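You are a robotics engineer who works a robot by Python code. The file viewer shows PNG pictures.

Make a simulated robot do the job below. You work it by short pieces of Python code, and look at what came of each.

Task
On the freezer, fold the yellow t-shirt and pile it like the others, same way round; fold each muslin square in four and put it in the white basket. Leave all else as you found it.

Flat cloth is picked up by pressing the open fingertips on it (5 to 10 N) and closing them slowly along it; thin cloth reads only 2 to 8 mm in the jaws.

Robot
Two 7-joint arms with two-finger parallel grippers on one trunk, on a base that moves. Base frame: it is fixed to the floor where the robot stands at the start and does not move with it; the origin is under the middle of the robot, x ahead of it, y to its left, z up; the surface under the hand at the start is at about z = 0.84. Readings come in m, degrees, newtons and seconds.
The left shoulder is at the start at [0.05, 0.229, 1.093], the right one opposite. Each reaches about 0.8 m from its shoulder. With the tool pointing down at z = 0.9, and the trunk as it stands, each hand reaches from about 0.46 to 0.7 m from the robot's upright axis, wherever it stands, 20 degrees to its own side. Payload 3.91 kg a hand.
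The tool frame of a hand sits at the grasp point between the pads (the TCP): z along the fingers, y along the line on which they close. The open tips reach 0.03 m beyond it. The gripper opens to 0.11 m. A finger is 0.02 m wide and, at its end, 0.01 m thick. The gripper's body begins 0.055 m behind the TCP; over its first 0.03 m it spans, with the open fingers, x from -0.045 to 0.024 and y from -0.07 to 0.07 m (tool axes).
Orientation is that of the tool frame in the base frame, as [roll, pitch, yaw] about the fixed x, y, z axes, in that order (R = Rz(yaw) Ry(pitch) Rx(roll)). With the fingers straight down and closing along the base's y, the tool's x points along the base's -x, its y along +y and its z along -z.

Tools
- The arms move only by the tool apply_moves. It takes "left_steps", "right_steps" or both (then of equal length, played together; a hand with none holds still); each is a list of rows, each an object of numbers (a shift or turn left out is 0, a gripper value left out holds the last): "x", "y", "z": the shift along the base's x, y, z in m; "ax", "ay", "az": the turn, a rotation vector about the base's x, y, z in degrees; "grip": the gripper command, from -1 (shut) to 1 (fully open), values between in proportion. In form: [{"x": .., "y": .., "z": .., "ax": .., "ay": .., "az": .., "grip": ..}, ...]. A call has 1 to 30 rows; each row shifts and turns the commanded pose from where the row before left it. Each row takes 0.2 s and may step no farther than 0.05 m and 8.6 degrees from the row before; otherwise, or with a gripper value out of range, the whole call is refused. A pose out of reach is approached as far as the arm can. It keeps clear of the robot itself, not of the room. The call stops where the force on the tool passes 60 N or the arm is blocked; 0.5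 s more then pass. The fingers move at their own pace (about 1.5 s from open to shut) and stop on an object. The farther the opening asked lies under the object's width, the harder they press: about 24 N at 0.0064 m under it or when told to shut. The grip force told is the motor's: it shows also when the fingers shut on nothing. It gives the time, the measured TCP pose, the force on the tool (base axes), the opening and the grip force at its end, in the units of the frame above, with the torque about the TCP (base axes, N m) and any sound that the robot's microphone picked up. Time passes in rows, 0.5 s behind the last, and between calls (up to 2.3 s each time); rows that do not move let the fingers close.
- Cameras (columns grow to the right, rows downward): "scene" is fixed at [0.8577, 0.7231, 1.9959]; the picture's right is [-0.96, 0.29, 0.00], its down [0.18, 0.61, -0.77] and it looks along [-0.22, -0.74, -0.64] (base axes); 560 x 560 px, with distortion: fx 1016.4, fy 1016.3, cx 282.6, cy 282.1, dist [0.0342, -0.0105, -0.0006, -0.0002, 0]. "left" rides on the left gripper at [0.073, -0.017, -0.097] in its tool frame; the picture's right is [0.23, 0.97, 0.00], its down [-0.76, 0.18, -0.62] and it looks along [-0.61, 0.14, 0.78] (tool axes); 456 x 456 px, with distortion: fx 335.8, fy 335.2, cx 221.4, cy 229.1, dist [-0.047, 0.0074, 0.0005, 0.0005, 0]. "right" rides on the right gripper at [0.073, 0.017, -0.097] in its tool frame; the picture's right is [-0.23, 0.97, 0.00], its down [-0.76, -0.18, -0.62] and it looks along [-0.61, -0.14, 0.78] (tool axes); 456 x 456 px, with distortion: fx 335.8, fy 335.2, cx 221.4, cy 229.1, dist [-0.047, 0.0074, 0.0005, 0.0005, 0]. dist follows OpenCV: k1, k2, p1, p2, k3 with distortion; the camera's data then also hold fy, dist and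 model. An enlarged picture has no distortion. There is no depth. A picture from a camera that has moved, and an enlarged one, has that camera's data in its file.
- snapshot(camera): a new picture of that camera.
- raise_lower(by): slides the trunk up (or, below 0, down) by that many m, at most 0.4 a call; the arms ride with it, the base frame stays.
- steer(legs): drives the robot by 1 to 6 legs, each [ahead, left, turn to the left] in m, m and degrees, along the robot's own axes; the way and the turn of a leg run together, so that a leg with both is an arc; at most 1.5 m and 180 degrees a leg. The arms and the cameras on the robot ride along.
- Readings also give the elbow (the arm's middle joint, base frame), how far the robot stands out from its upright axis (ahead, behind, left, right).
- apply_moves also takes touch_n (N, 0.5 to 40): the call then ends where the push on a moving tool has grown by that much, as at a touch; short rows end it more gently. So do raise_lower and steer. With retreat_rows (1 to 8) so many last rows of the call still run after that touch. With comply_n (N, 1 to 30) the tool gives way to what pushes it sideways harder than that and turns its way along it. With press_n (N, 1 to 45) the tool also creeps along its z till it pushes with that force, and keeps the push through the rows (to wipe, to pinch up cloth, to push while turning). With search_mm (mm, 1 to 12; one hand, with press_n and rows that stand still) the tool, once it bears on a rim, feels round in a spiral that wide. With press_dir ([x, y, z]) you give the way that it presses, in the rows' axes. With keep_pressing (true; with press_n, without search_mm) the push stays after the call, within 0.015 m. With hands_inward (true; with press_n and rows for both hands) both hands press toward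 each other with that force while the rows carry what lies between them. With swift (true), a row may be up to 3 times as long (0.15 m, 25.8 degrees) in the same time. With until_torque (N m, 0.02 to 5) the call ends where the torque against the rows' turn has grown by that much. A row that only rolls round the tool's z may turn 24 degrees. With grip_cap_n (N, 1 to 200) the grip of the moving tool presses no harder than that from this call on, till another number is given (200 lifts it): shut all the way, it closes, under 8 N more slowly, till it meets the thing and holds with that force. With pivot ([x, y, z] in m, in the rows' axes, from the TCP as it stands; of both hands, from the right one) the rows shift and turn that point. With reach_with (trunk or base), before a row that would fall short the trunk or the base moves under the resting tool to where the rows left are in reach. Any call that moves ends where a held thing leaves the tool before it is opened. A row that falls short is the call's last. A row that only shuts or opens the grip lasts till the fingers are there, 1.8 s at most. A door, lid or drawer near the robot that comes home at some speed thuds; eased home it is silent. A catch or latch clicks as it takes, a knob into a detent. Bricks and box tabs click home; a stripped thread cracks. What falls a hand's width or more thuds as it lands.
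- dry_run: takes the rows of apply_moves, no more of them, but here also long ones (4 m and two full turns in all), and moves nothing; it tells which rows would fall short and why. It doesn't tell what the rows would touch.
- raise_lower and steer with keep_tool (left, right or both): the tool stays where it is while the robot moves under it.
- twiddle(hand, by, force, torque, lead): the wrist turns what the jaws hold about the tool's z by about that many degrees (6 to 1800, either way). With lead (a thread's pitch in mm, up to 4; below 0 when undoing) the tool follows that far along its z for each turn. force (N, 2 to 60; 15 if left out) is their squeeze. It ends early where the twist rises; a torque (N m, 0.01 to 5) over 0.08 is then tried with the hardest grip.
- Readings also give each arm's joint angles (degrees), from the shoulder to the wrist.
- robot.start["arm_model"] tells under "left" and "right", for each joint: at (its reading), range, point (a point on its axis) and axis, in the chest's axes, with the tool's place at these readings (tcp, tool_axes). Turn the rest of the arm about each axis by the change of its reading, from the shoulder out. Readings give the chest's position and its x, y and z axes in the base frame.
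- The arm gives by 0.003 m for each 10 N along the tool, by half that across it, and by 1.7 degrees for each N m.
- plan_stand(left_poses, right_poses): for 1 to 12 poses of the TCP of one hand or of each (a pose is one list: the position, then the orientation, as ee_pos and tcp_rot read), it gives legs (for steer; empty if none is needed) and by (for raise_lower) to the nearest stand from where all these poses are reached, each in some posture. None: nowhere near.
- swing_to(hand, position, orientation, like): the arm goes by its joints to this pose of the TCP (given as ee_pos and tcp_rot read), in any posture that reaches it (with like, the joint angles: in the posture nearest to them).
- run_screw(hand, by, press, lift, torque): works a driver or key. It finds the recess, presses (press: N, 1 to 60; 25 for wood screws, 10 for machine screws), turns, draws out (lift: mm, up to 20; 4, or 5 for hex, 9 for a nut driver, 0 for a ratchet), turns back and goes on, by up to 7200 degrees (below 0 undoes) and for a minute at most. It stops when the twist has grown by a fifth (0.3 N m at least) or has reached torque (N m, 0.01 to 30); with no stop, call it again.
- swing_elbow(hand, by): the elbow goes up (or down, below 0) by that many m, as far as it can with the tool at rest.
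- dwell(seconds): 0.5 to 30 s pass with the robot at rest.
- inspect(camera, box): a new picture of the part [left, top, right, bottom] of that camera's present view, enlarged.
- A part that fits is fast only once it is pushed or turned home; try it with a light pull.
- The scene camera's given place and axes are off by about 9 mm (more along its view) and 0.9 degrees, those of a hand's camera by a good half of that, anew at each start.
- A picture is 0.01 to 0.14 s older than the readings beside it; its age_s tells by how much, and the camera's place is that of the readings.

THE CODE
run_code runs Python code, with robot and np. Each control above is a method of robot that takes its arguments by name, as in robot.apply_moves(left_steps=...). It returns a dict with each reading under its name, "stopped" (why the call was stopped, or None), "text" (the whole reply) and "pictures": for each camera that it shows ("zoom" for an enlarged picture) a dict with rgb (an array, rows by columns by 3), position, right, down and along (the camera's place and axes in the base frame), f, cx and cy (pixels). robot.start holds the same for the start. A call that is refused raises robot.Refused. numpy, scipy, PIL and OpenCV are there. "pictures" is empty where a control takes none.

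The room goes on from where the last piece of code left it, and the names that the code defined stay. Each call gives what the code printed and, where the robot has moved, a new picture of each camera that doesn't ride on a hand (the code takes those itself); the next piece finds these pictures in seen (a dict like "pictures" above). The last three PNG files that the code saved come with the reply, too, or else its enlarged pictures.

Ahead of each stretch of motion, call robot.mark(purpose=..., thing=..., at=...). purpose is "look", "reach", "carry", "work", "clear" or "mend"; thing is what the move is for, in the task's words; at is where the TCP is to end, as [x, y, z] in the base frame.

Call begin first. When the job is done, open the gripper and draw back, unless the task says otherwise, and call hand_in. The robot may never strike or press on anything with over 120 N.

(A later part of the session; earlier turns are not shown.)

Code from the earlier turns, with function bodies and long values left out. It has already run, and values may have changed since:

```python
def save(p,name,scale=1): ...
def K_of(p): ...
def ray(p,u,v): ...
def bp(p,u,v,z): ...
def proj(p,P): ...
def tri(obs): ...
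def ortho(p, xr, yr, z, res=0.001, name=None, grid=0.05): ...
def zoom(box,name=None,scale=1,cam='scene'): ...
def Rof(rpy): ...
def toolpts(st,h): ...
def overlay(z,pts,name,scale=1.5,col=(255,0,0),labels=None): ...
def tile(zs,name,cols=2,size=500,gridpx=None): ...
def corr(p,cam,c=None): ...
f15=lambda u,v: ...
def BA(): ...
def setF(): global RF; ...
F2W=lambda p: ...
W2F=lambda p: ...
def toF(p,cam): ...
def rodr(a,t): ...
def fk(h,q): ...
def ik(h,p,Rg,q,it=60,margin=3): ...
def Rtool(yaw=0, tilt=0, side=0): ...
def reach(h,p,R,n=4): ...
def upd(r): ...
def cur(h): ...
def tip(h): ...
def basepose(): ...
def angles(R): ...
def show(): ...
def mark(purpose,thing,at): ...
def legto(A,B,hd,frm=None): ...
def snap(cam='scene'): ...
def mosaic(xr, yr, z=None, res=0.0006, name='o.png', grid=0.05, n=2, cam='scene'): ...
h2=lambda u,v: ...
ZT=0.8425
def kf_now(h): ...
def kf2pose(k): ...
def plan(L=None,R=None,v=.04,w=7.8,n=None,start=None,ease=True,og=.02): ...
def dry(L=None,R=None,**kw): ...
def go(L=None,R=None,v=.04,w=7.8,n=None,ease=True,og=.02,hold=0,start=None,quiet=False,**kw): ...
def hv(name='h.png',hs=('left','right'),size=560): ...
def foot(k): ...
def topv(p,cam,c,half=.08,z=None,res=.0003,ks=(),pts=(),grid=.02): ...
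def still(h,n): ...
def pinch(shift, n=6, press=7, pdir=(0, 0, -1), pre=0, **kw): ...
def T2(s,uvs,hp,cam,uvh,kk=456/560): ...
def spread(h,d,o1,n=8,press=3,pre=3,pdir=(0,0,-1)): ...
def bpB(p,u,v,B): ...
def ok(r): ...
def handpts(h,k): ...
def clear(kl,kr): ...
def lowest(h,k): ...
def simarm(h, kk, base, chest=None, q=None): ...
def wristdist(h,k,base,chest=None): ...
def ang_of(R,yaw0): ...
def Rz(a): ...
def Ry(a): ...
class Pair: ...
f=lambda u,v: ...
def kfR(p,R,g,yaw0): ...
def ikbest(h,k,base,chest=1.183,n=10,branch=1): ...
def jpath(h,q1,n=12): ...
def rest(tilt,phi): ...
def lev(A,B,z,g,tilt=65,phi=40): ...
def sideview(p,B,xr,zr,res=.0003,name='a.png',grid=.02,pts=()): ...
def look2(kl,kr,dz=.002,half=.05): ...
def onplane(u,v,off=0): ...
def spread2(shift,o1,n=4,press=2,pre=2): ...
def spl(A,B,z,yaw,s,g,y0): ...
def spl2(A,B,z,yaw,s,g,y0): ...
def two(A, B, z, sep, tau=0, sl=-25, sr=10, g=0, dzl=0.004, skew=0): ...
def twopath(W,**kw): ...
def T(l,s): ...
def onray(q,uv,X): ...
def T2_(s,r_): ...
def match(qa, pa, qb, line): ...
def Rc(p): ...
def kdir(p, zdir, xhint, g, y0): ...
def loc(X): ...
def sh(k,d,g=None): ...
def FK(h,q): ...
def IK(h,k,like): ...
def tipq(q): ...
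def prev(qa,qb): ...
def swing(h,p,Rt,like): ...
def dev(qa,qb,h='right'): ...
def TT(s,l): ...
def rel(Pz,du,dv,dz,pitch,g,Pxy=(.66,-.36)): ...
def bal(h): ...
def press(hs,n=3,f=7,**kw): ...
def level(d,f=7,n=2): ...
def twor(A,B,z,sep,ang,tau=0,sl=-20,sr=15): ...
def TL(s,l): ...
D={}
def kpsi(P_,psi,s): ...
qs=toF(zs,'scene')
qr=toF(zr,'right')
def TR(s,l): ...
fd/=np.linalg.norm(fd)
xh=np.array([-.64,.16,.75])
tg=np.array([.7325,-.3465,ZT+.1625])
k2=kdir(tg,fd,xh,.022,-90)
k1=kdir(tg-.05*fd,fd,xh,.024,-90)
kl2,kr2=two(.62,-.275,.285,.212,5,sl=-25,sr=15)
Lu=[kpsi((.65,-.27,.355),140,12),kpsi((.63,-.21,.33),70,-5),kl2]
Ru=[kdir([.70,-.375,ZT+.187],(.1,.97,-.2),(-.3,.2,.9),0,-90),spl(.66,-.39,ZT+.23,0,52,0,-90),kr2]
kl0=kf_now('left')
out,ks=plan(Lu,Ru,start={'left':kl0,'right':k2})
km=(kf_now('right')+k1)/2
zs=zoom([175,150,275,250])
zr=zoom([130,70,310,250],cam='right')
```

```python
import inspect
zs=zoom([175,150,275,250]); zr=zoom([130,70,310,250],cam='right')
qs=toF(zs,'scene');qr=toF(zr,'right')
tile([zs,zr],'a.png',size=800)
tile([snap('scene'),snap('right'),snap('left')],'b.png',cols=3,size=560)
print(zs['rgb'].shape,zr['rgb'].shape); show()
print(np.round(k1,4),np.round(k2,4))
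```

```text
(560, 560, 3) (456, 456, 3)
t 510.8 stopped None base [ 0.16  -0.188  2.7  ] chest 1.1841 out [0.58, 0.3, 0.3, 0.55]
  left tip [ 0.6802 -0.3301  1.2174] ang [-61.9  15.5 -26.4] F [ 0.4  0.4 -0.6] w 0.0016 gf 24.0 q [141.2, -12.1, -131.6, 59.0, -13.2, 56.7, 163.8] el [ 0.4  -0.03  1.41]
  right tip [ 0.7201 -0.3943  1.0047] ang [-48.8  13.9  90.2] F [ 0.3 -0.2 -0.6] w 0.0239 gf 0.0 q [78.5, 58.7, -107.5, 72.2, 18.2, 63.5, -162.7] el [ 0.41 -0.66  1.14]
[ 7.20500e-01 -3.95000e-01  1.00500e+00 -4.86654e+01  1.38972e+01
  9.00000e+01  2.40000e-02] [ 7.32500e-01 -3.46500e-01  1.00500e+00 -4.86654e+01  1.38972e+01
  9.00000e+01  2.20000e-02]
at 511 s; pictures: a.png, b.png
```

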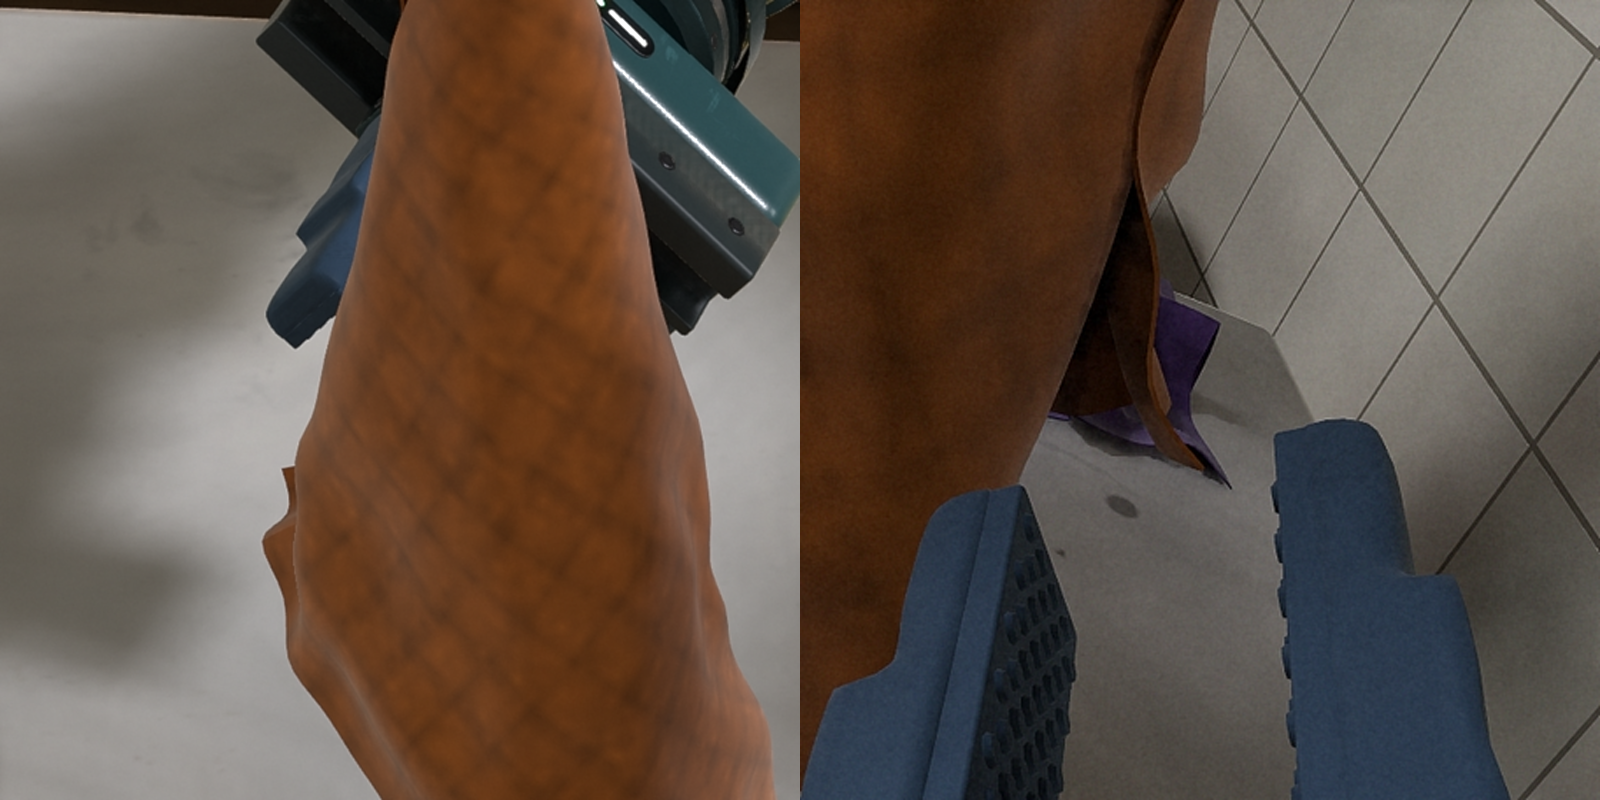

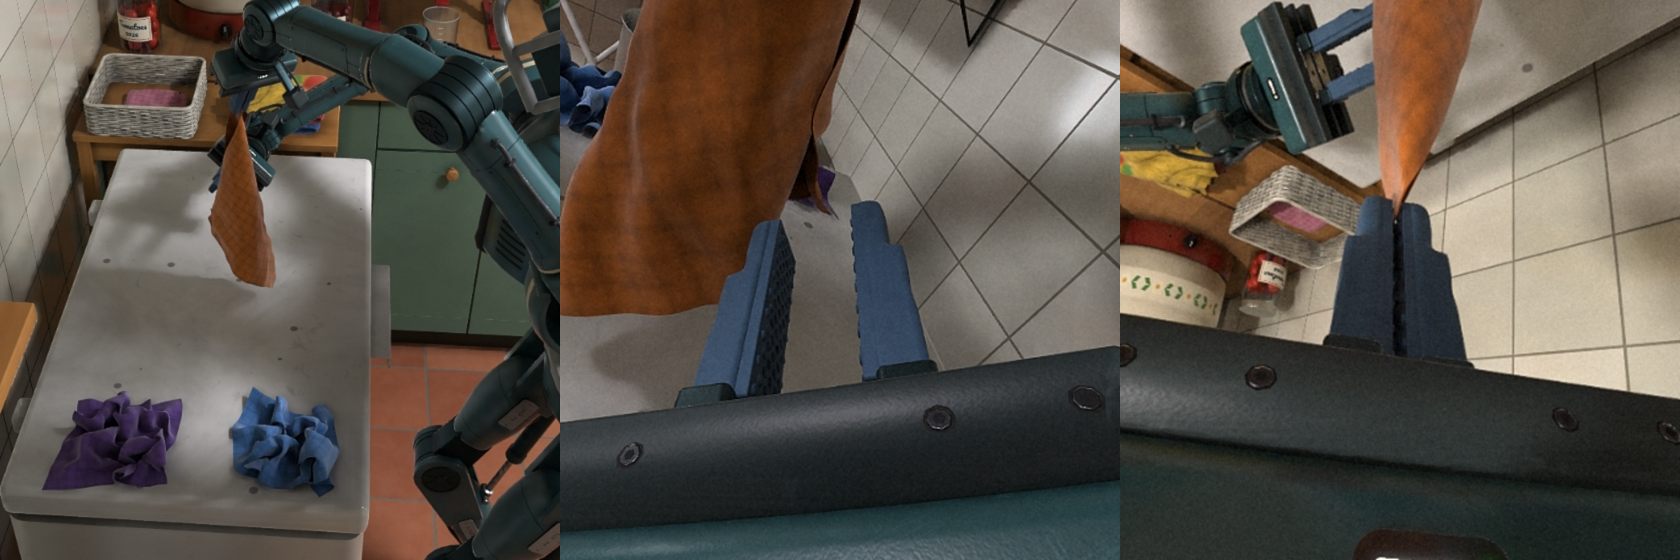

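```python
C,e=TR((283,468),(1203,470)); print(C,C[2]-ZT,e)
p_,R_=kf2pose(k2); t_=k2[:3].copy(); print('in k2 frame',loc(C))
p_,R_=kf2pose(kf_now('right')); t_=tip('right'); print('in now frame',loc(C))
print(R_.round(2))
# rays for other hem points: intersect with planes of constant tool z
for px in [(1203,470),(1165,410),(1147,370),(1157,290),(1140,190),(1175,445),(1130,380)]:
    u,v=(px[0]-800)*.57,px[1]*.57
    d=qr['right']*(u-qr['cx'])/qr['f']+qr['down']*(v-qr['cy'])/qr['f']+qr['along']
    o=qr['position']
    out=[]
    for zz in (.03,.04,.05,.06):
        s=(zz-(R_.T@(o-t_))[2])/(R_.T@d)[2]; out.append(tuple(loc(o+s*d)[:2]))
    print(px,[tuple(float(x) for x in t) for t in out])
```

```text
[ 0.73439153 -0.3663903   0.99906575] 0.15656574961959657 0.001686953478465148
in k2 frame [-0.0088  0.001  -0.0189]
in now frame [-0.009   0.0016  0.0305]
[[-0.64  0.73  0.24]
 [ 0.16 -0.18  0.97]
 [ 0.75  0.66  0.  ]]
(1203, 470) [(-0.0087, 0.0017), (-0.0142, 0.0003), (-0.0197, -0.001), (-0.0252, -0.0023)]
(1165, 410) [(0.0, -0.0009), (-0.0049, -0.0023), (-0.0098, -0.0038), (-0.0148, -0.0053)]
(1147, 370) [(0.0054, -0.0017), (0.0008, -0.0032), (-0.0038, -0.0047), (-0.0083, -0.0062)]
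(1157, 290) [(0.0144, 0.0018), (0.0104, 0.0005), (0.0064, -0.0008), (0.0024, -0.0021)]
(1140, 190) [(0.0256, 0.0028), (0.0223, 0.0015), (0.019, 0.0003), (0.0157, -0.0009)]
(1175, 445) [(-0.0047, -0.0008), (-0.0099, -0.0023), (-0.0151, -0.0038), (-0.0204, -0.0052)]
(1130, 380) [(0.0046, -0.0039), (0.0, -0.0055), (-0.0046, -0.0072), (-0.0093, -0.0089)]
at 511 s; pictures: none, as the robot has not moved
```

```python
k2=sh(k2,R_@np.array([-.0005,.0005,-.001]))
mark('reach','orange muslin square',k2[:3])
r=go(R=[k2],v=.015)
zs=zoom([175,150,275,250]); zr=zoom([130,90,310,270],cam='right'); zl=zoom([100,0,300,200],cam='left')
tile([zs,zr,zl],'a.png',cols=3,size=640)
```

```text
t 512.1 stopped None base [ 0.16  -0.188  2.7  ] chest 1.1841 out [0.6, 0.3, 0.3, 0.53]
  left tip [ 0.6801 -0.3303  1.2175] ang [-61.9  15.5 -26.4] F [ 0.4  0.5 -0.5] w 0.0016 gf 23.8 q [141.1, -12.0, -131.6, 59.0, -13.2, 56.7, 163.8] el [ 0.4  -0.03  1.41]
  right tip [ 0.7328 -0.3482  1.0053] ang [-48.7  14.1  90.3] F [ 0.2 -0.3 -0.6] w 0.0239 gf 0.1 q [78.9, 54.0, -107.3, 73.7, 20.2, 57.6, -163.9] el [ 0.43 -0.65  1.14]
at 512 s; pictures: scene, a.png
```

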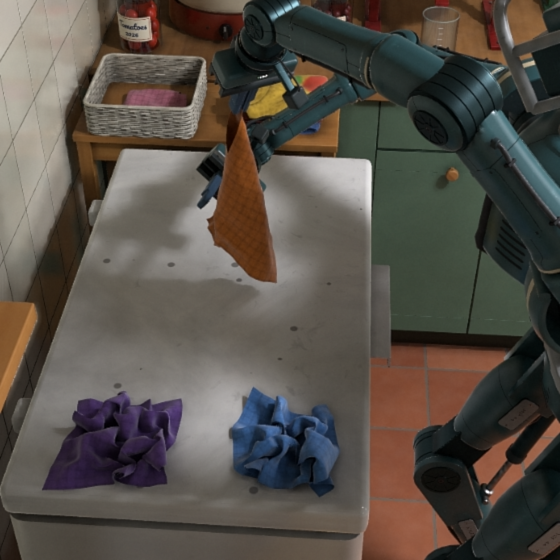

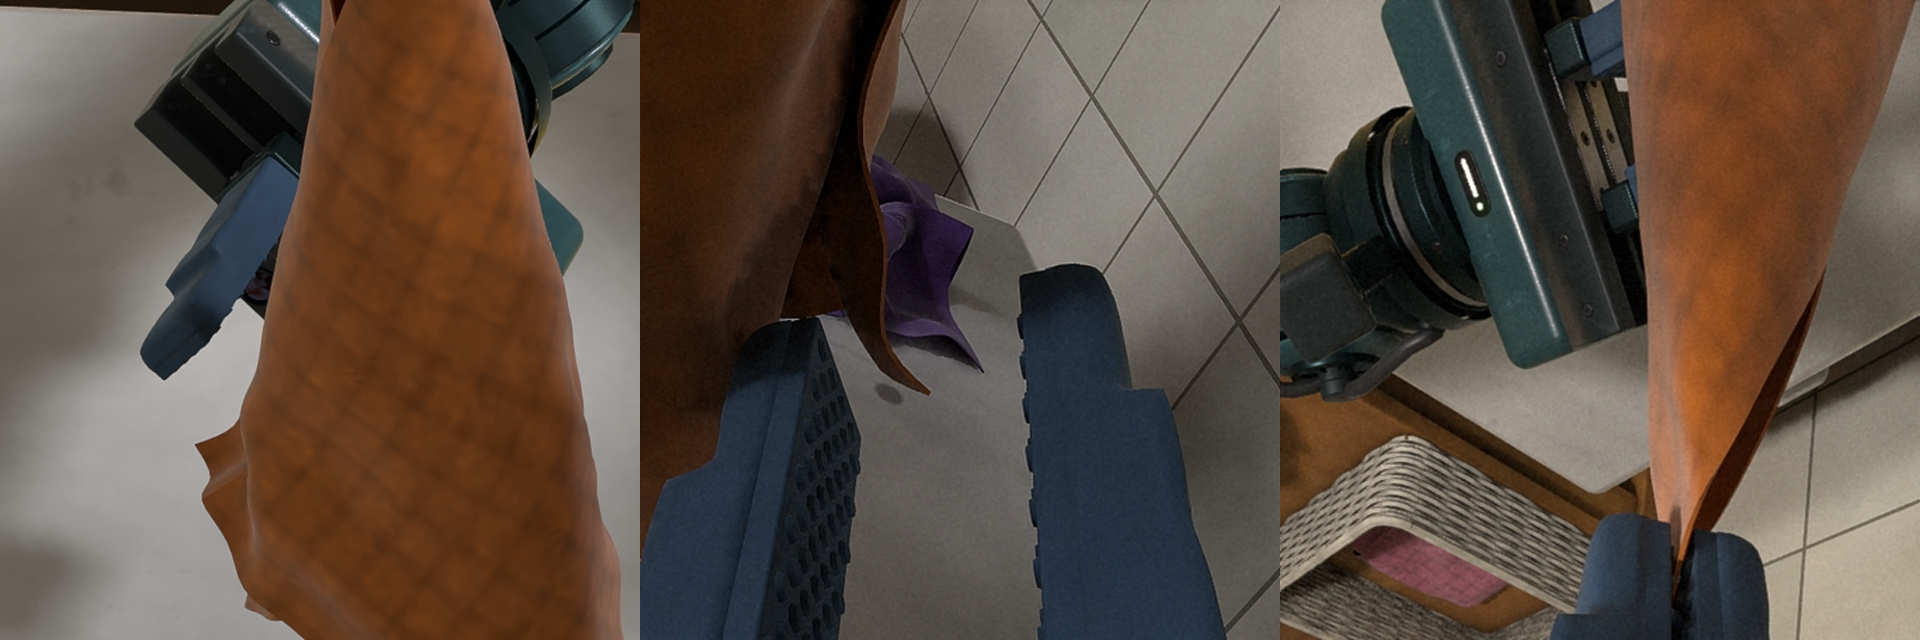

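```python
qs=toF(zs,'scene');qr=toF(zr,'right')
C,e=TR((195*1.25,443*1.25),(800+290*1.25,394*1.25)); print(C,C[2]-ZT,e)
p_,R_=kf2pose(kf_now('right')); t_=tip('right'); print('in now frame',loc(C))
tile([snap('right'),snap('left'),zoom([150,100,330,280])],'b.png',cols=3,size=640)
```

```text
[ 0.73904808 -0.34045321  0.99585788] 0.15335788275907625 0.0018935929209049937
in now frame [-0.0099 -0.0031  0.009 ]
at 513 s; pictures: b.png
```

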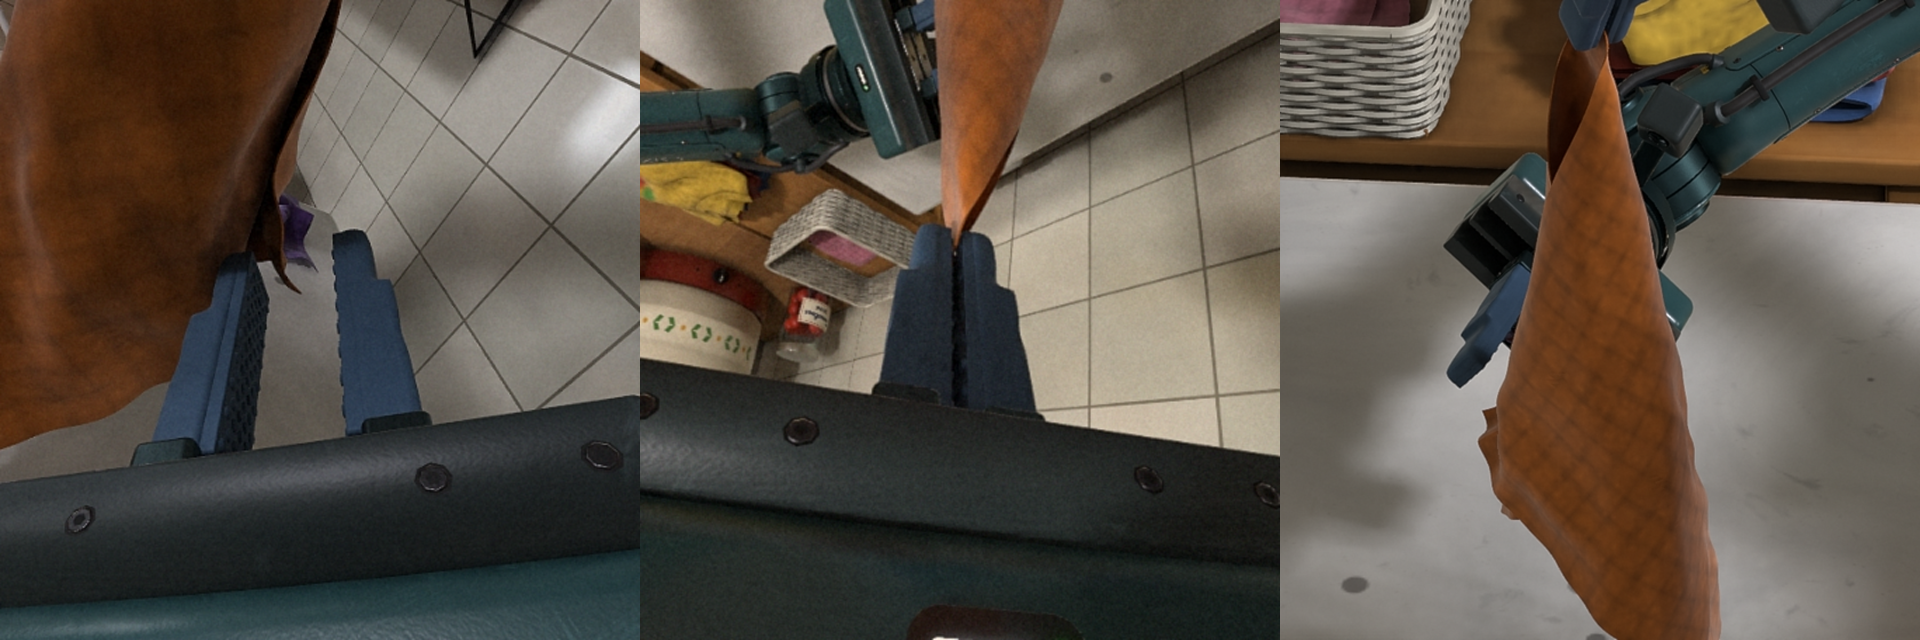

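```python
kn=kf_now('right'); p_,R_=kf2pose(kn)
ka=sh(kn,R_@np.array([0,.001,-.026])); kb=sh(kn,R_@np.array([-.004,.009,-.036]))
mark('mend','orange muslin square',kb[:3])
r=go(R=[ka,kb],v=.007,hold=2)
def lk():
    global zs,zr,qs,qr,R_,t_
    zs=zoom([175,150,275,250]); zr=zoom([130,90,310,270],cam='right')
    qs=toF(zs,'scene');qr=toF(zr,'right'); tile([zs,zr],'a.png',size=800)
    p_,R_=kf2pose(kf_now('right')); t_=tip('right')
lk()
```

```text
t 514.8 stopped None base [ 0.16  -0.188  2.7  ] chest 1.1841 out [0.6, 0.3, 0.3, 0.54]
  left tip [ 0.6801 -0.3302  1.2175] ang [-61.9  15.5 -26.4] F [ 0.3  0.6 -0.7] w 0.0016 gf 24.3 q [141.1, -12.0, -131.6, 59.0, -13.2, 56.7, 163.8] el [ 0.4  -0.03  1.41]
  right tip [ 0.7335 -0.385   1.008 ] ang [-48.8  14.1  90.2] F [ 0.2 -0.  -0.5] w 0.0239 gf 0.1 q [78.7, 56.2, -106.8, 69.8, 18.3, 63.2, -161.7] el [ 0.42 -0.66  1.14]
at 515 s; pictures: scene, a.png
```

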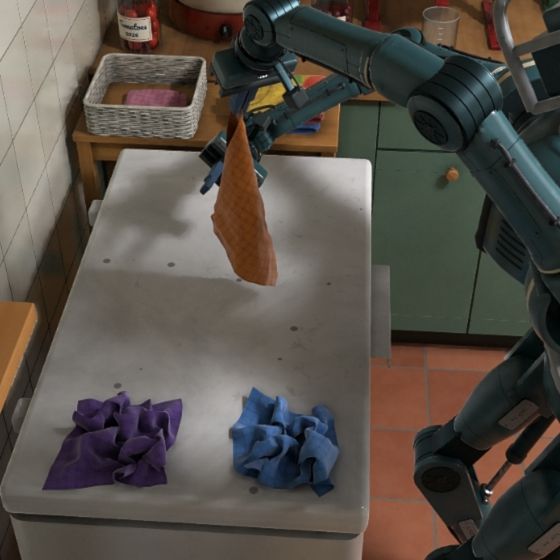

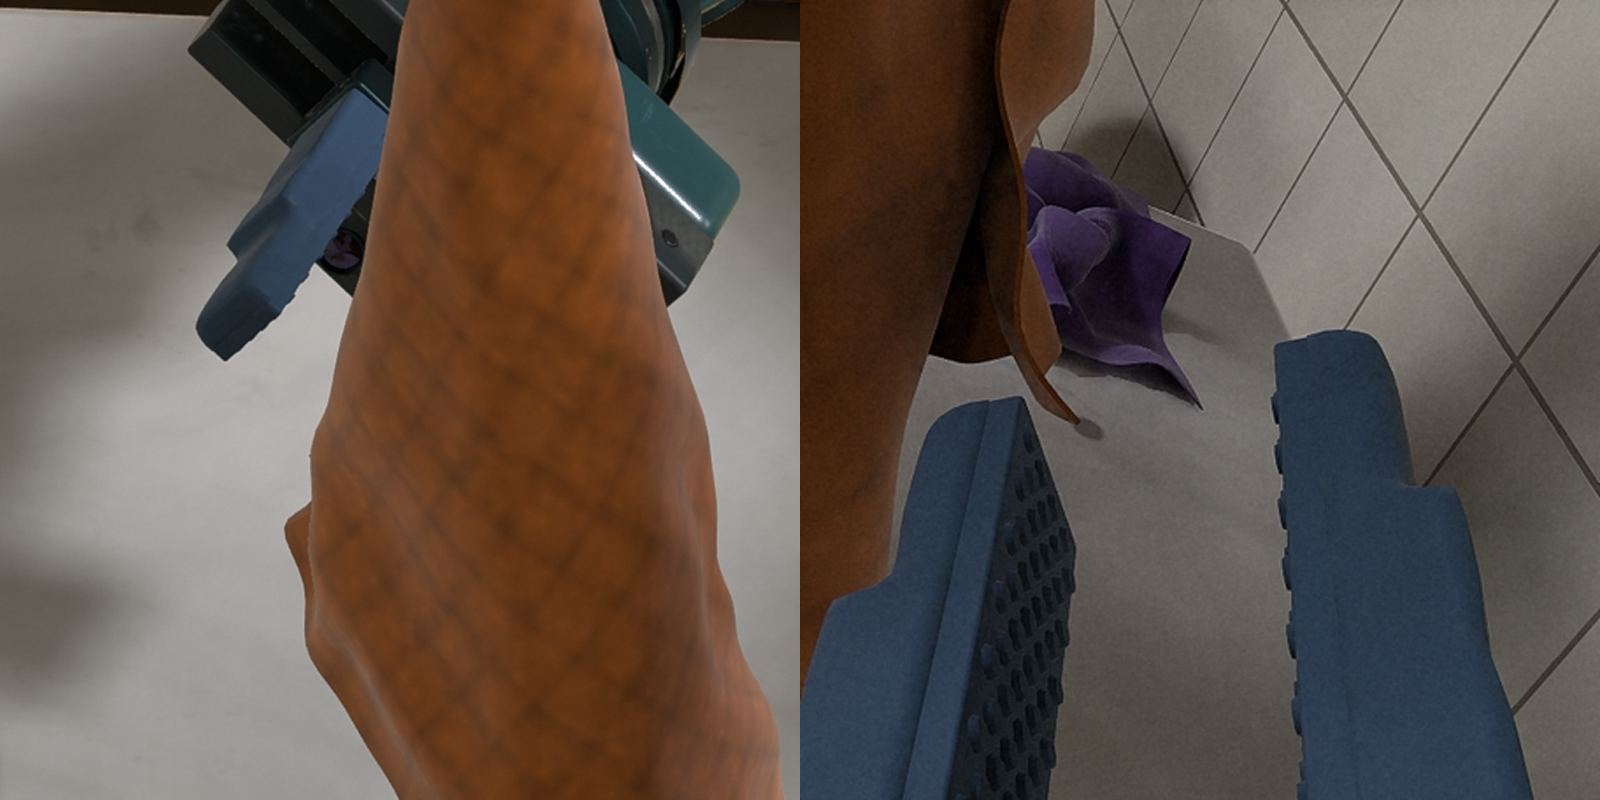

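```python
C,e=TR((310,455),(1080,421)); print(C,C[2]-ZT,e, loc(C))
def rays(pxs,zs_=(.02,.03,.04,.05)):
    for px in pxs:
        u,v=(px[0]-800)*.57,px[1]*.57
        d=qr['right']*(u-qr['cx'])/qr['f']+qr['down']*(v-qr['cy'])/qr['f']+qr['along']
        o=qr['position']; out=[]
        for zz in zs_:
            s=(zz-(R_.T@(o-t_))[2])/(R_.T@d)[2]; out.append(tuple(loc(o+s*d)[:2]))
        print(px,[tuple(float(x) for x in t) for t in out])
print('flap'); rays([(1080,421),(1030,380),(1005,330),(1020,320),(1025,230),(988,240)],(.015,.02,.03,.04))
print('body'); rays([(900,460),(930,350),(960,250),(995,140)],(.015,.02,.03,.04))
print('finger'); rays([(1022,397),(945,408),(1076,550),(1275,342)],(0,-.003))
```

```text
[ 0.72971647 -0.37084321  1.00010261] 0.1576026126606338 0.0013563222603657245 [-0.0013 -0.0106  0.0127]
flap
(1080, 421) [(-0.0025, -0.0111), (-0.0053, -0.0123), (-0.011, -0.0147), (-0.0166, -0.017)]
(1030, 380) [(0.0036, -0.015), (0.001, -0.0163), (-0.0041, -0.0189), (-0.0093, -0.0215)]
(1005, 330) [(0.01, -0.0158), (0.0076, -0.0171), (0.0029, -0.0198), (-0.0018, -0.0225)]
(1020, 320) [(0.0107, -0.0139), (0.0084, -0.0152), (0.0037, -0.0177), (-0.0009, -0.0202)]
(1025, 230) [(0.0202, -0.0103), (0.0182, -0.0115), (0.0142, -0.0138), (0.0102, -0.0161)]
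(988, 240) [(0.0201, -0.0143), (0.018, -0.0156), (0.014, -0.0182), (0.01, -0.0208)]
body
(900, 460) [(-0.0029, -0.0324), (-0.0057, -0.0343), (-0.0113, -0.0382), (-0.0169, -0.042)]
(930, 350) [(0.0095, -0.0244), (0.0072, -0.026), (0.0024, -0.0293), (-0.0024, -0.0326)]
(960, 250) [(0.0197, -0.0175), (0.0176, -0.0189), (0.0136, -0.0217), (0.0096, -0.0245)]
(995, 140) [(0.0298, -0.0104), (0.0281, -0.0116), (0.0248, -0.0138), (0.0215, -0.0161)]
finger
(1022, 397) [(0.0098, -0.0124), (0.0114, -0.0116)]
(945, 408) [(0.0103, -0.0202), (0.0119, -0.0192)]
(1076, 550) [(-0.0092, -0.0124), (-0.0072, -0.0116)]
(1275, 342) [(0.0101, 0.0129), (0.0116, 0.0131)]
at 515 s; pictures: none, as the robot has not moved
```

```python
Z=[]
for i in range(4):
    upd(robot.dwell(seconds=.7)); Z.append(zoom([130,90,310,270],cam='right'))
lk(); tile(Z,'b.png',cols=4,size=450)
```

```text
at 518 s; pictures: scene, a.png, b.png
```

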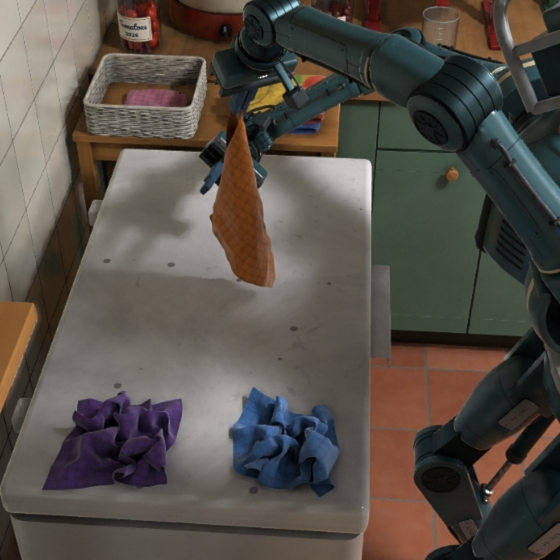

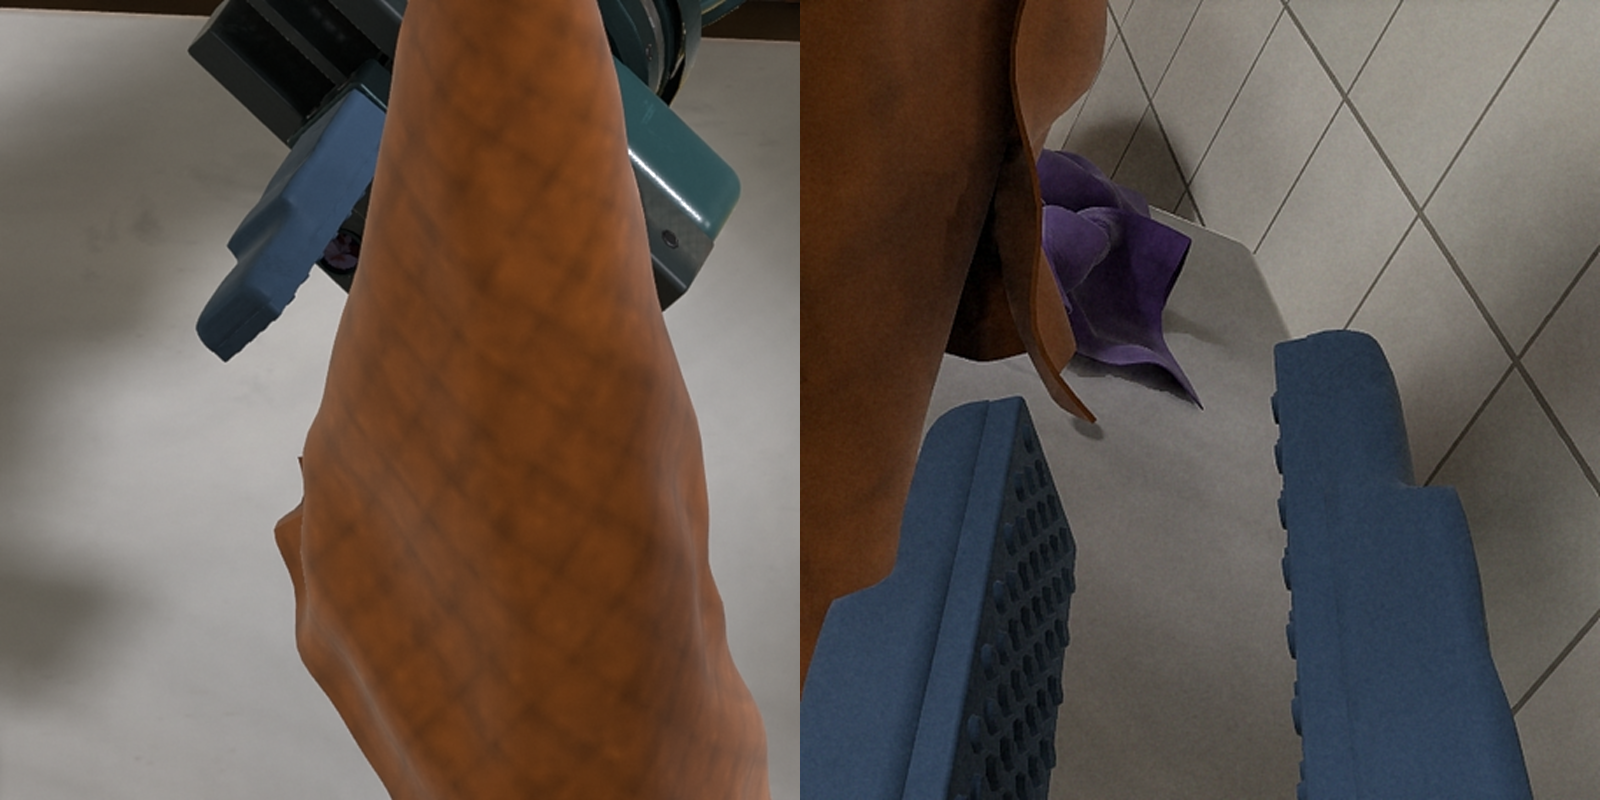

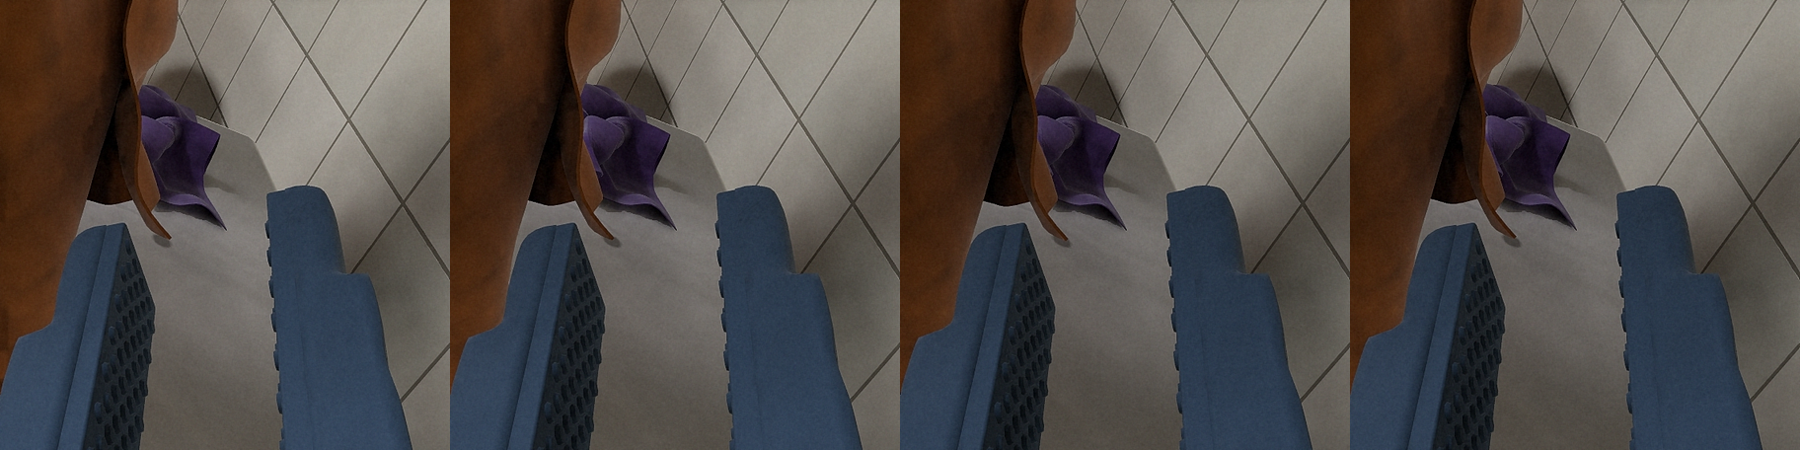

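```python
kn=kf_now('right'); p_,R_=kf2pose(kn)
ka=sh(kn,R_@np.array([-.001,-.0025,.016])); kb=sh(kn,R_@np.array([.0015,-.004,.031]))
mark('reach','orange muslin square',kb[:3])
r=go(R=[ka,kb],v=.008)
lk()
```

```text
t 519.5 stopped None base [ 0.16  -0.188  2.7  ] chest 1.1856 out [0.6, 0.3, 0.3, 0.53]
  left tip [ 0.68   -0.3301  1.2175] ang [-61.9  15.5 -26.4] F [ 0.3  0.6 -0.4] w 0.0016 gf 23.9 q [141.1, -12.0, -131.6, 59.2, -13.2, 56.4, 163.8] el [ 0.4  -0.03  1.41]
  right tip [ 0.7369 -0.3536  1.0065] ang [-48.7  14.1  90.2] F [ 0.3 -0.4 -0.5] w 0.0239 gf 0.0 q [78.8, 53.7, -107.2, 71.9, 19.9, 58.9, -163.4] el [ 0.43 -0.65  1.14]
at 520 s; pictures: scene, a.png
```

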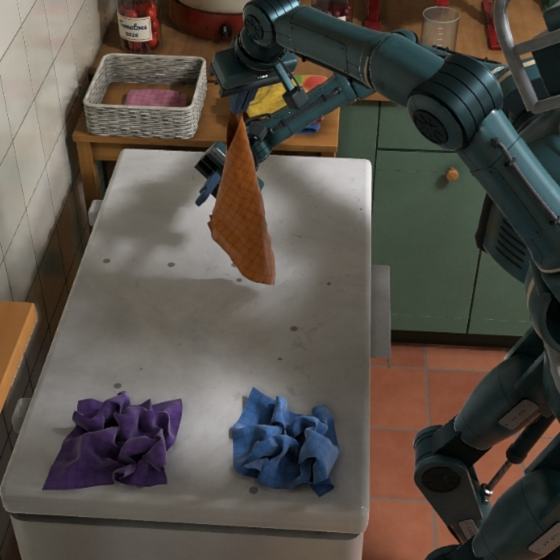

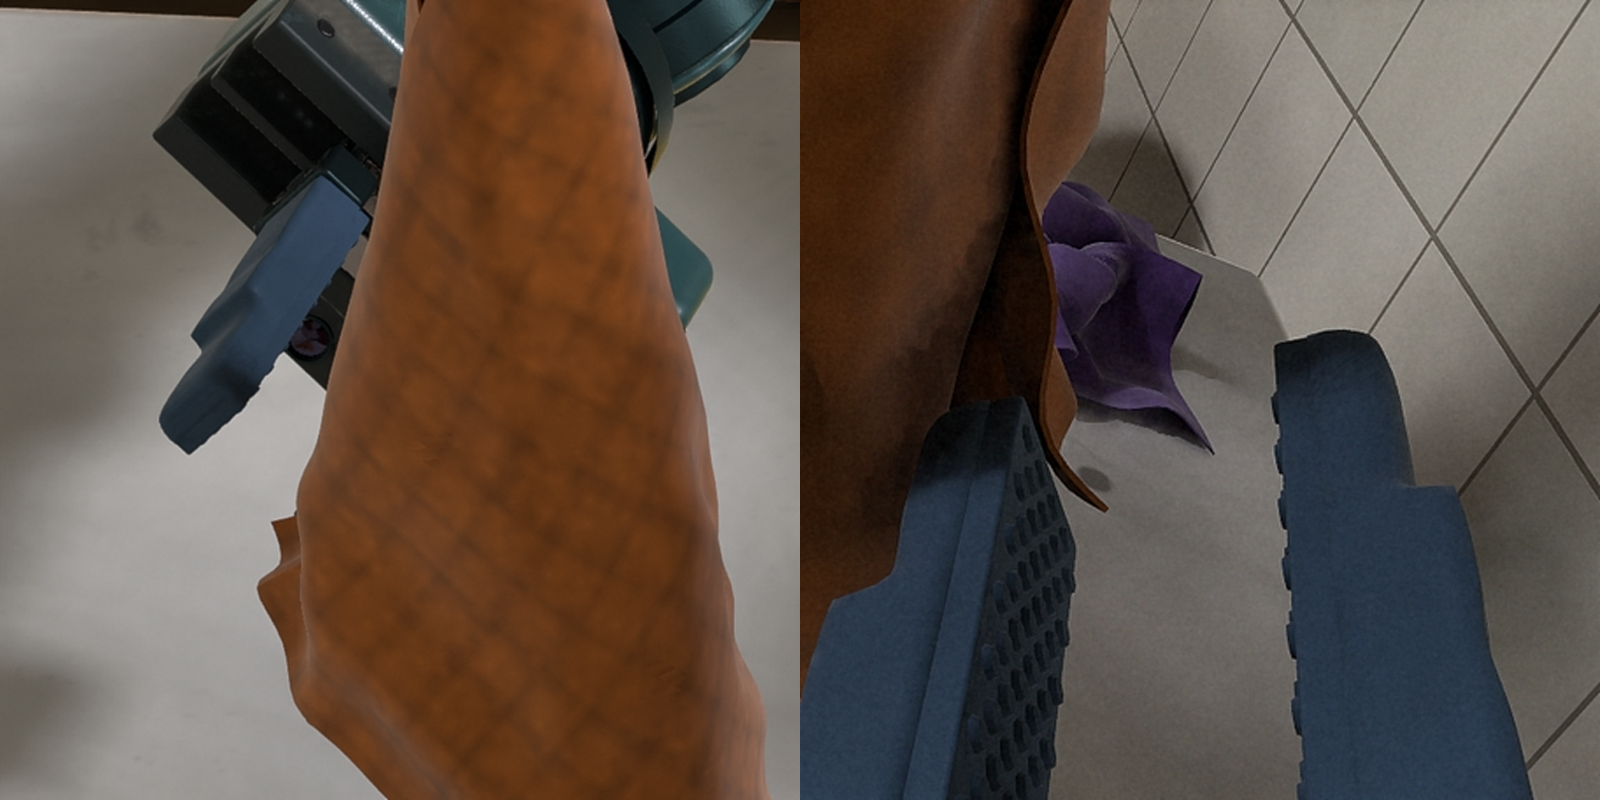

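```python
C,e=TR((273,520),(1108,510)); print(C,C[2]-ZT,e, loc(C))
print('flap'); rays([(1108,510),(1060,460),(1042,410),(1055,320),(1028,180)],(-.005,0,.005,.015))
print('body'); rays([(925,430),(950,400),(990,280)],(-.005,0,.005,.015))
zl=zoom([60,0,260,200],cam='left'); save(zl,'b.png',1.5)
```

```text
[ 0.73519015 -0.35219341  0.99670479] 0.1542047929757564 0.0014226471891574367 [-0.006  -0.008   0.0009]
flap
(1108, 510) [(-0.0022, -0.0066), (-0.0055, -0.0078), (-0.0087, -0.0089), (-0.0152, -0.0113)]
(1060, 460) [(0.0045, -0.0096), (0.0015, -0.0109), (-0.0014, -0.0122), (-0.0074, -0.0148)]
(1042, 410) [(0.0102, -0.0096), (0.0075, -0.0109), (0.0048, -0.0122), (-0.0007, -0.0148)]
(1055, 320) [(0.019, -0.0057), (0.0166, -0.0068), (0.0142, -0.008), (0.0095, -0.0103)]
(1028, 180) [(0.0321, -0.0041), (0.0303, -0.0052), (0.0284, -0.0063), (0.0248, -0.0085)]
body
(925, 430) [(0.0106, -0.0212), (0.0079, -0.023), (0.0052, -0.0248), (-0.0002, -0.0283)]
(950, 400) [(0.0132, -0.0178), (0.0106, -0.0194), (0.008, -0.021), (0.0028, -0.0243)]
(990, 280) [(0.024, -0.0102), (0.0219, -0.0115), (0.0197, -0.0129), (0.0154, -0.0155)]
at 520 s; pictures: b.png
```

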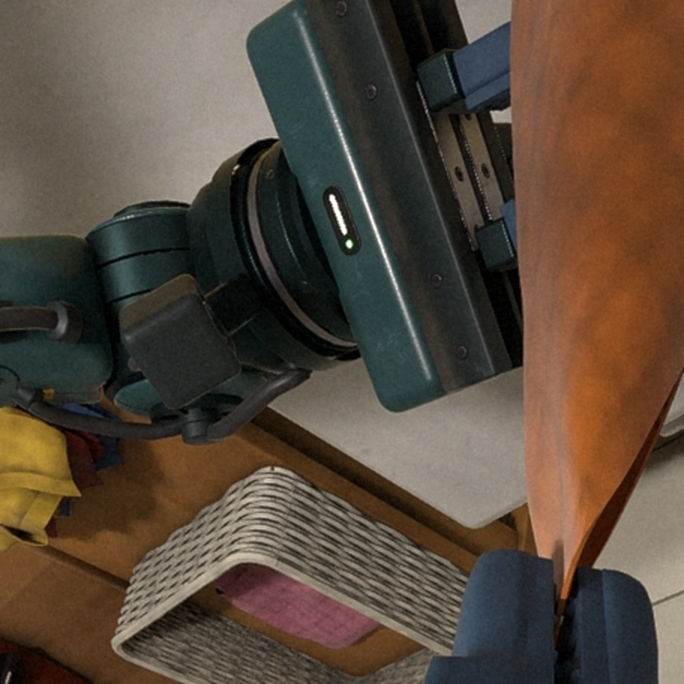

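```python
kn=kf_now('right'); p_,R_=kf2pose(kn)
kb=sh(kn,R_@np.array([-.009,.002,.0]))
mark('reach','orange muslin square',kb[:3])
r=go(R=[kb],v=.004,hold=3)
lk()
```

```text
t 521.7 stopped None base [ 0.16  -0.188  2.7  ] chest 1.1855 out [0.61, 0.3, 0.3, 0.53]
  left tip [ 0.6801 -0.3302  1.2175] ang [-61.9  15.5 -26.4] F [ 0.2  0.6 -0.5] w 0.0016 gf 24.5 q [141.1, -12.0, -131.6, 59.2, -13.2, 56.5, 163.8] el [ 0.4  -0.03  1.41]
  right tip [ 0.7446 -0.3553  1.0011] ang [-48.8  14.1  90.2] F [ 0.1 -0.3 -0.3] w 0.0239 gf 0.0 q [78.0, 52.0, -106.9, 68.6, 19.9, 60.5, -163.1] el [ 0.43 -0.64  1.14]
at 522 s; pictures: scene, a.png
```

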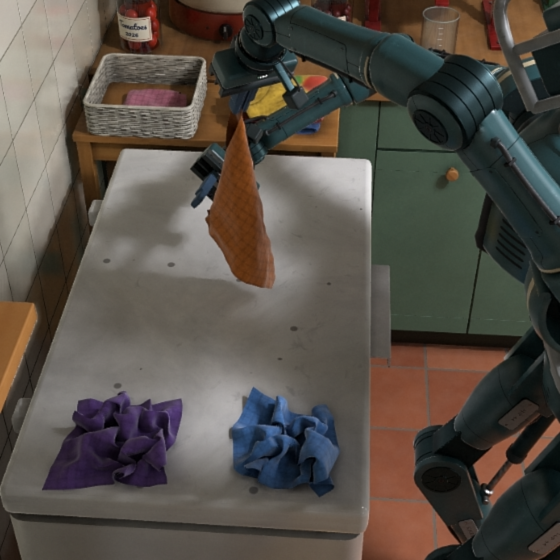

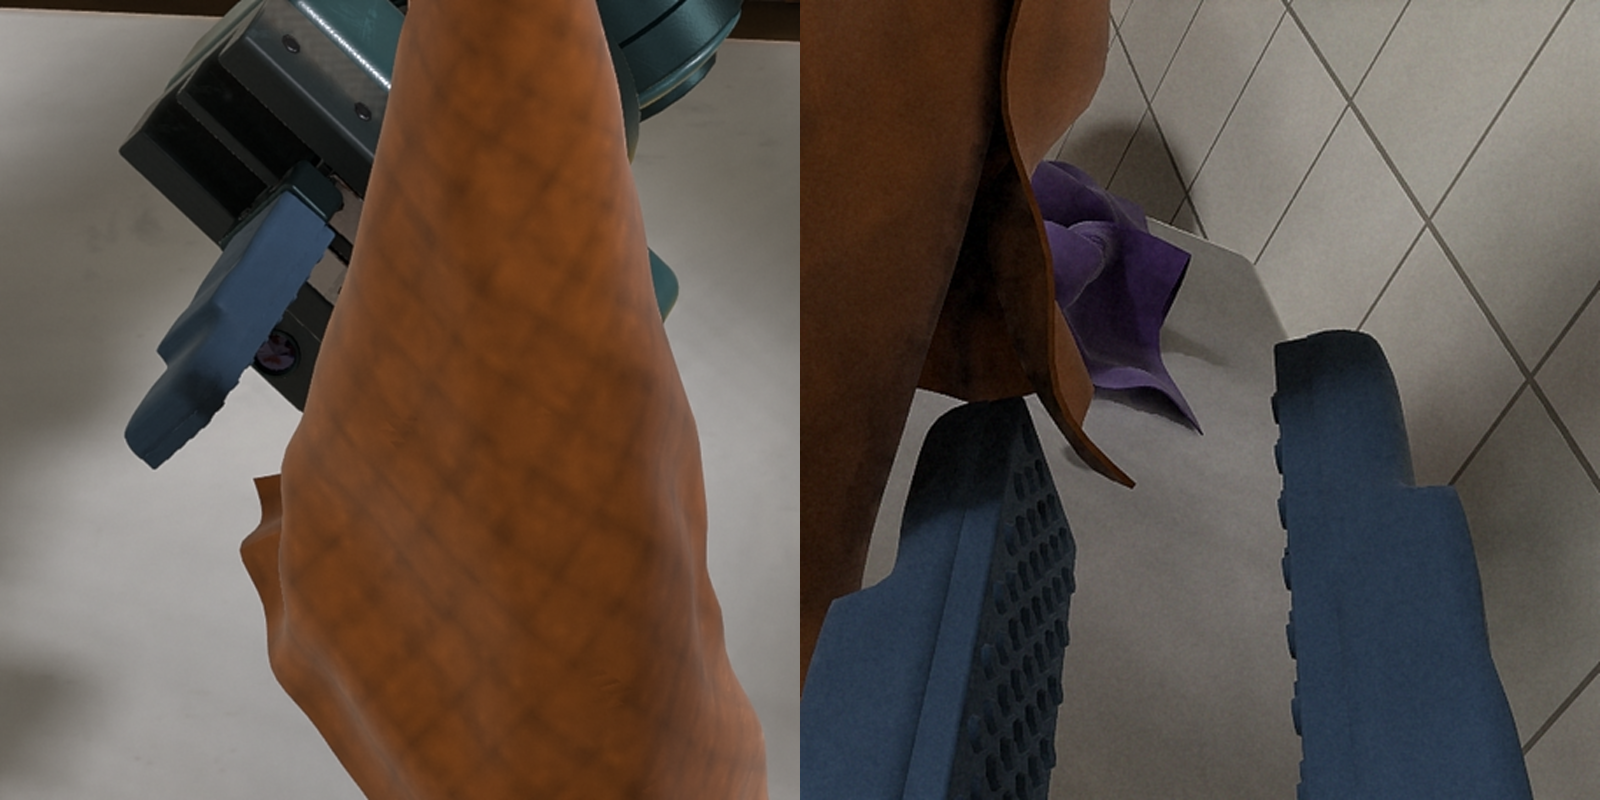

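```python
C,e=TR((254,478),(1134,486)); print(C,C[2]-ZT,e, loc(C))
print('flap'); rays([(1134,486),(1060,420),(1035,380),(1055,370),(1045,240)],(-.01,-.005,0,.005))
print('body'); rays([(880,500),(915,390),(950,270)],(-.015,-.01,-.005,0))
```

```text
[ 0.73985306 -0.3611876   1.00031091] 0.1578109124851983 0.0015680846939601324 [ 0.0015 -0.0029 -0.0069]
flap
(1134, 486) [(0.0035, -0.0023), (0.0004, -0.0033), (-0.0028, -0.0044), (-0.0059, -0.0054)]
(1060, 420) [(0.012, -0.007), (0.0092, -0.0083), (0.0064, -0.0095), (0.0036, -0.0108)]
(1035, 380) [(0.0164, -0.008), (0.0138, -0.0093), (0.0112, -0.0106), (0.0087, -0.0119)]
(1055, 370) [(0.017, -0.006), (0.0144, -0.0072), (0.0119, -0.0084), (0.0093, -0.0096)]
(1045, 240) [(0.029, -0.0032), (0.0269, -0.0043), (0.0249, -0.0054), (0.0228, -0.0065)]
body
(880, 500) [(0.0104, -0.0241), (0.0074, -0.0262), (0.0044, -0.0283), (0.0014, -0.0303)]
(915, 390) [(0.0204, -0.0171), (0.0179, -0.0188), (0.0154, -0.0206), (0.0128, -0.0223)]
(950, 270) [(0.0303, -0.0104), (0.0282, -0.0119), (0.0261, -0.0134), (0.024, -0.0148)]
at 522 s; pictures: none, as the robot has not moved
```

```python
Z=[]
for i in range(4):
    upd(robot.dwell(seconds=.6)); Z.append(zoom([130,90,310,270],cam='right'))
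lk(); tile(Z,'b.png',cols=4,size=450)
```

```text
at 524 s; pictures: scene, a.png, b.png
```

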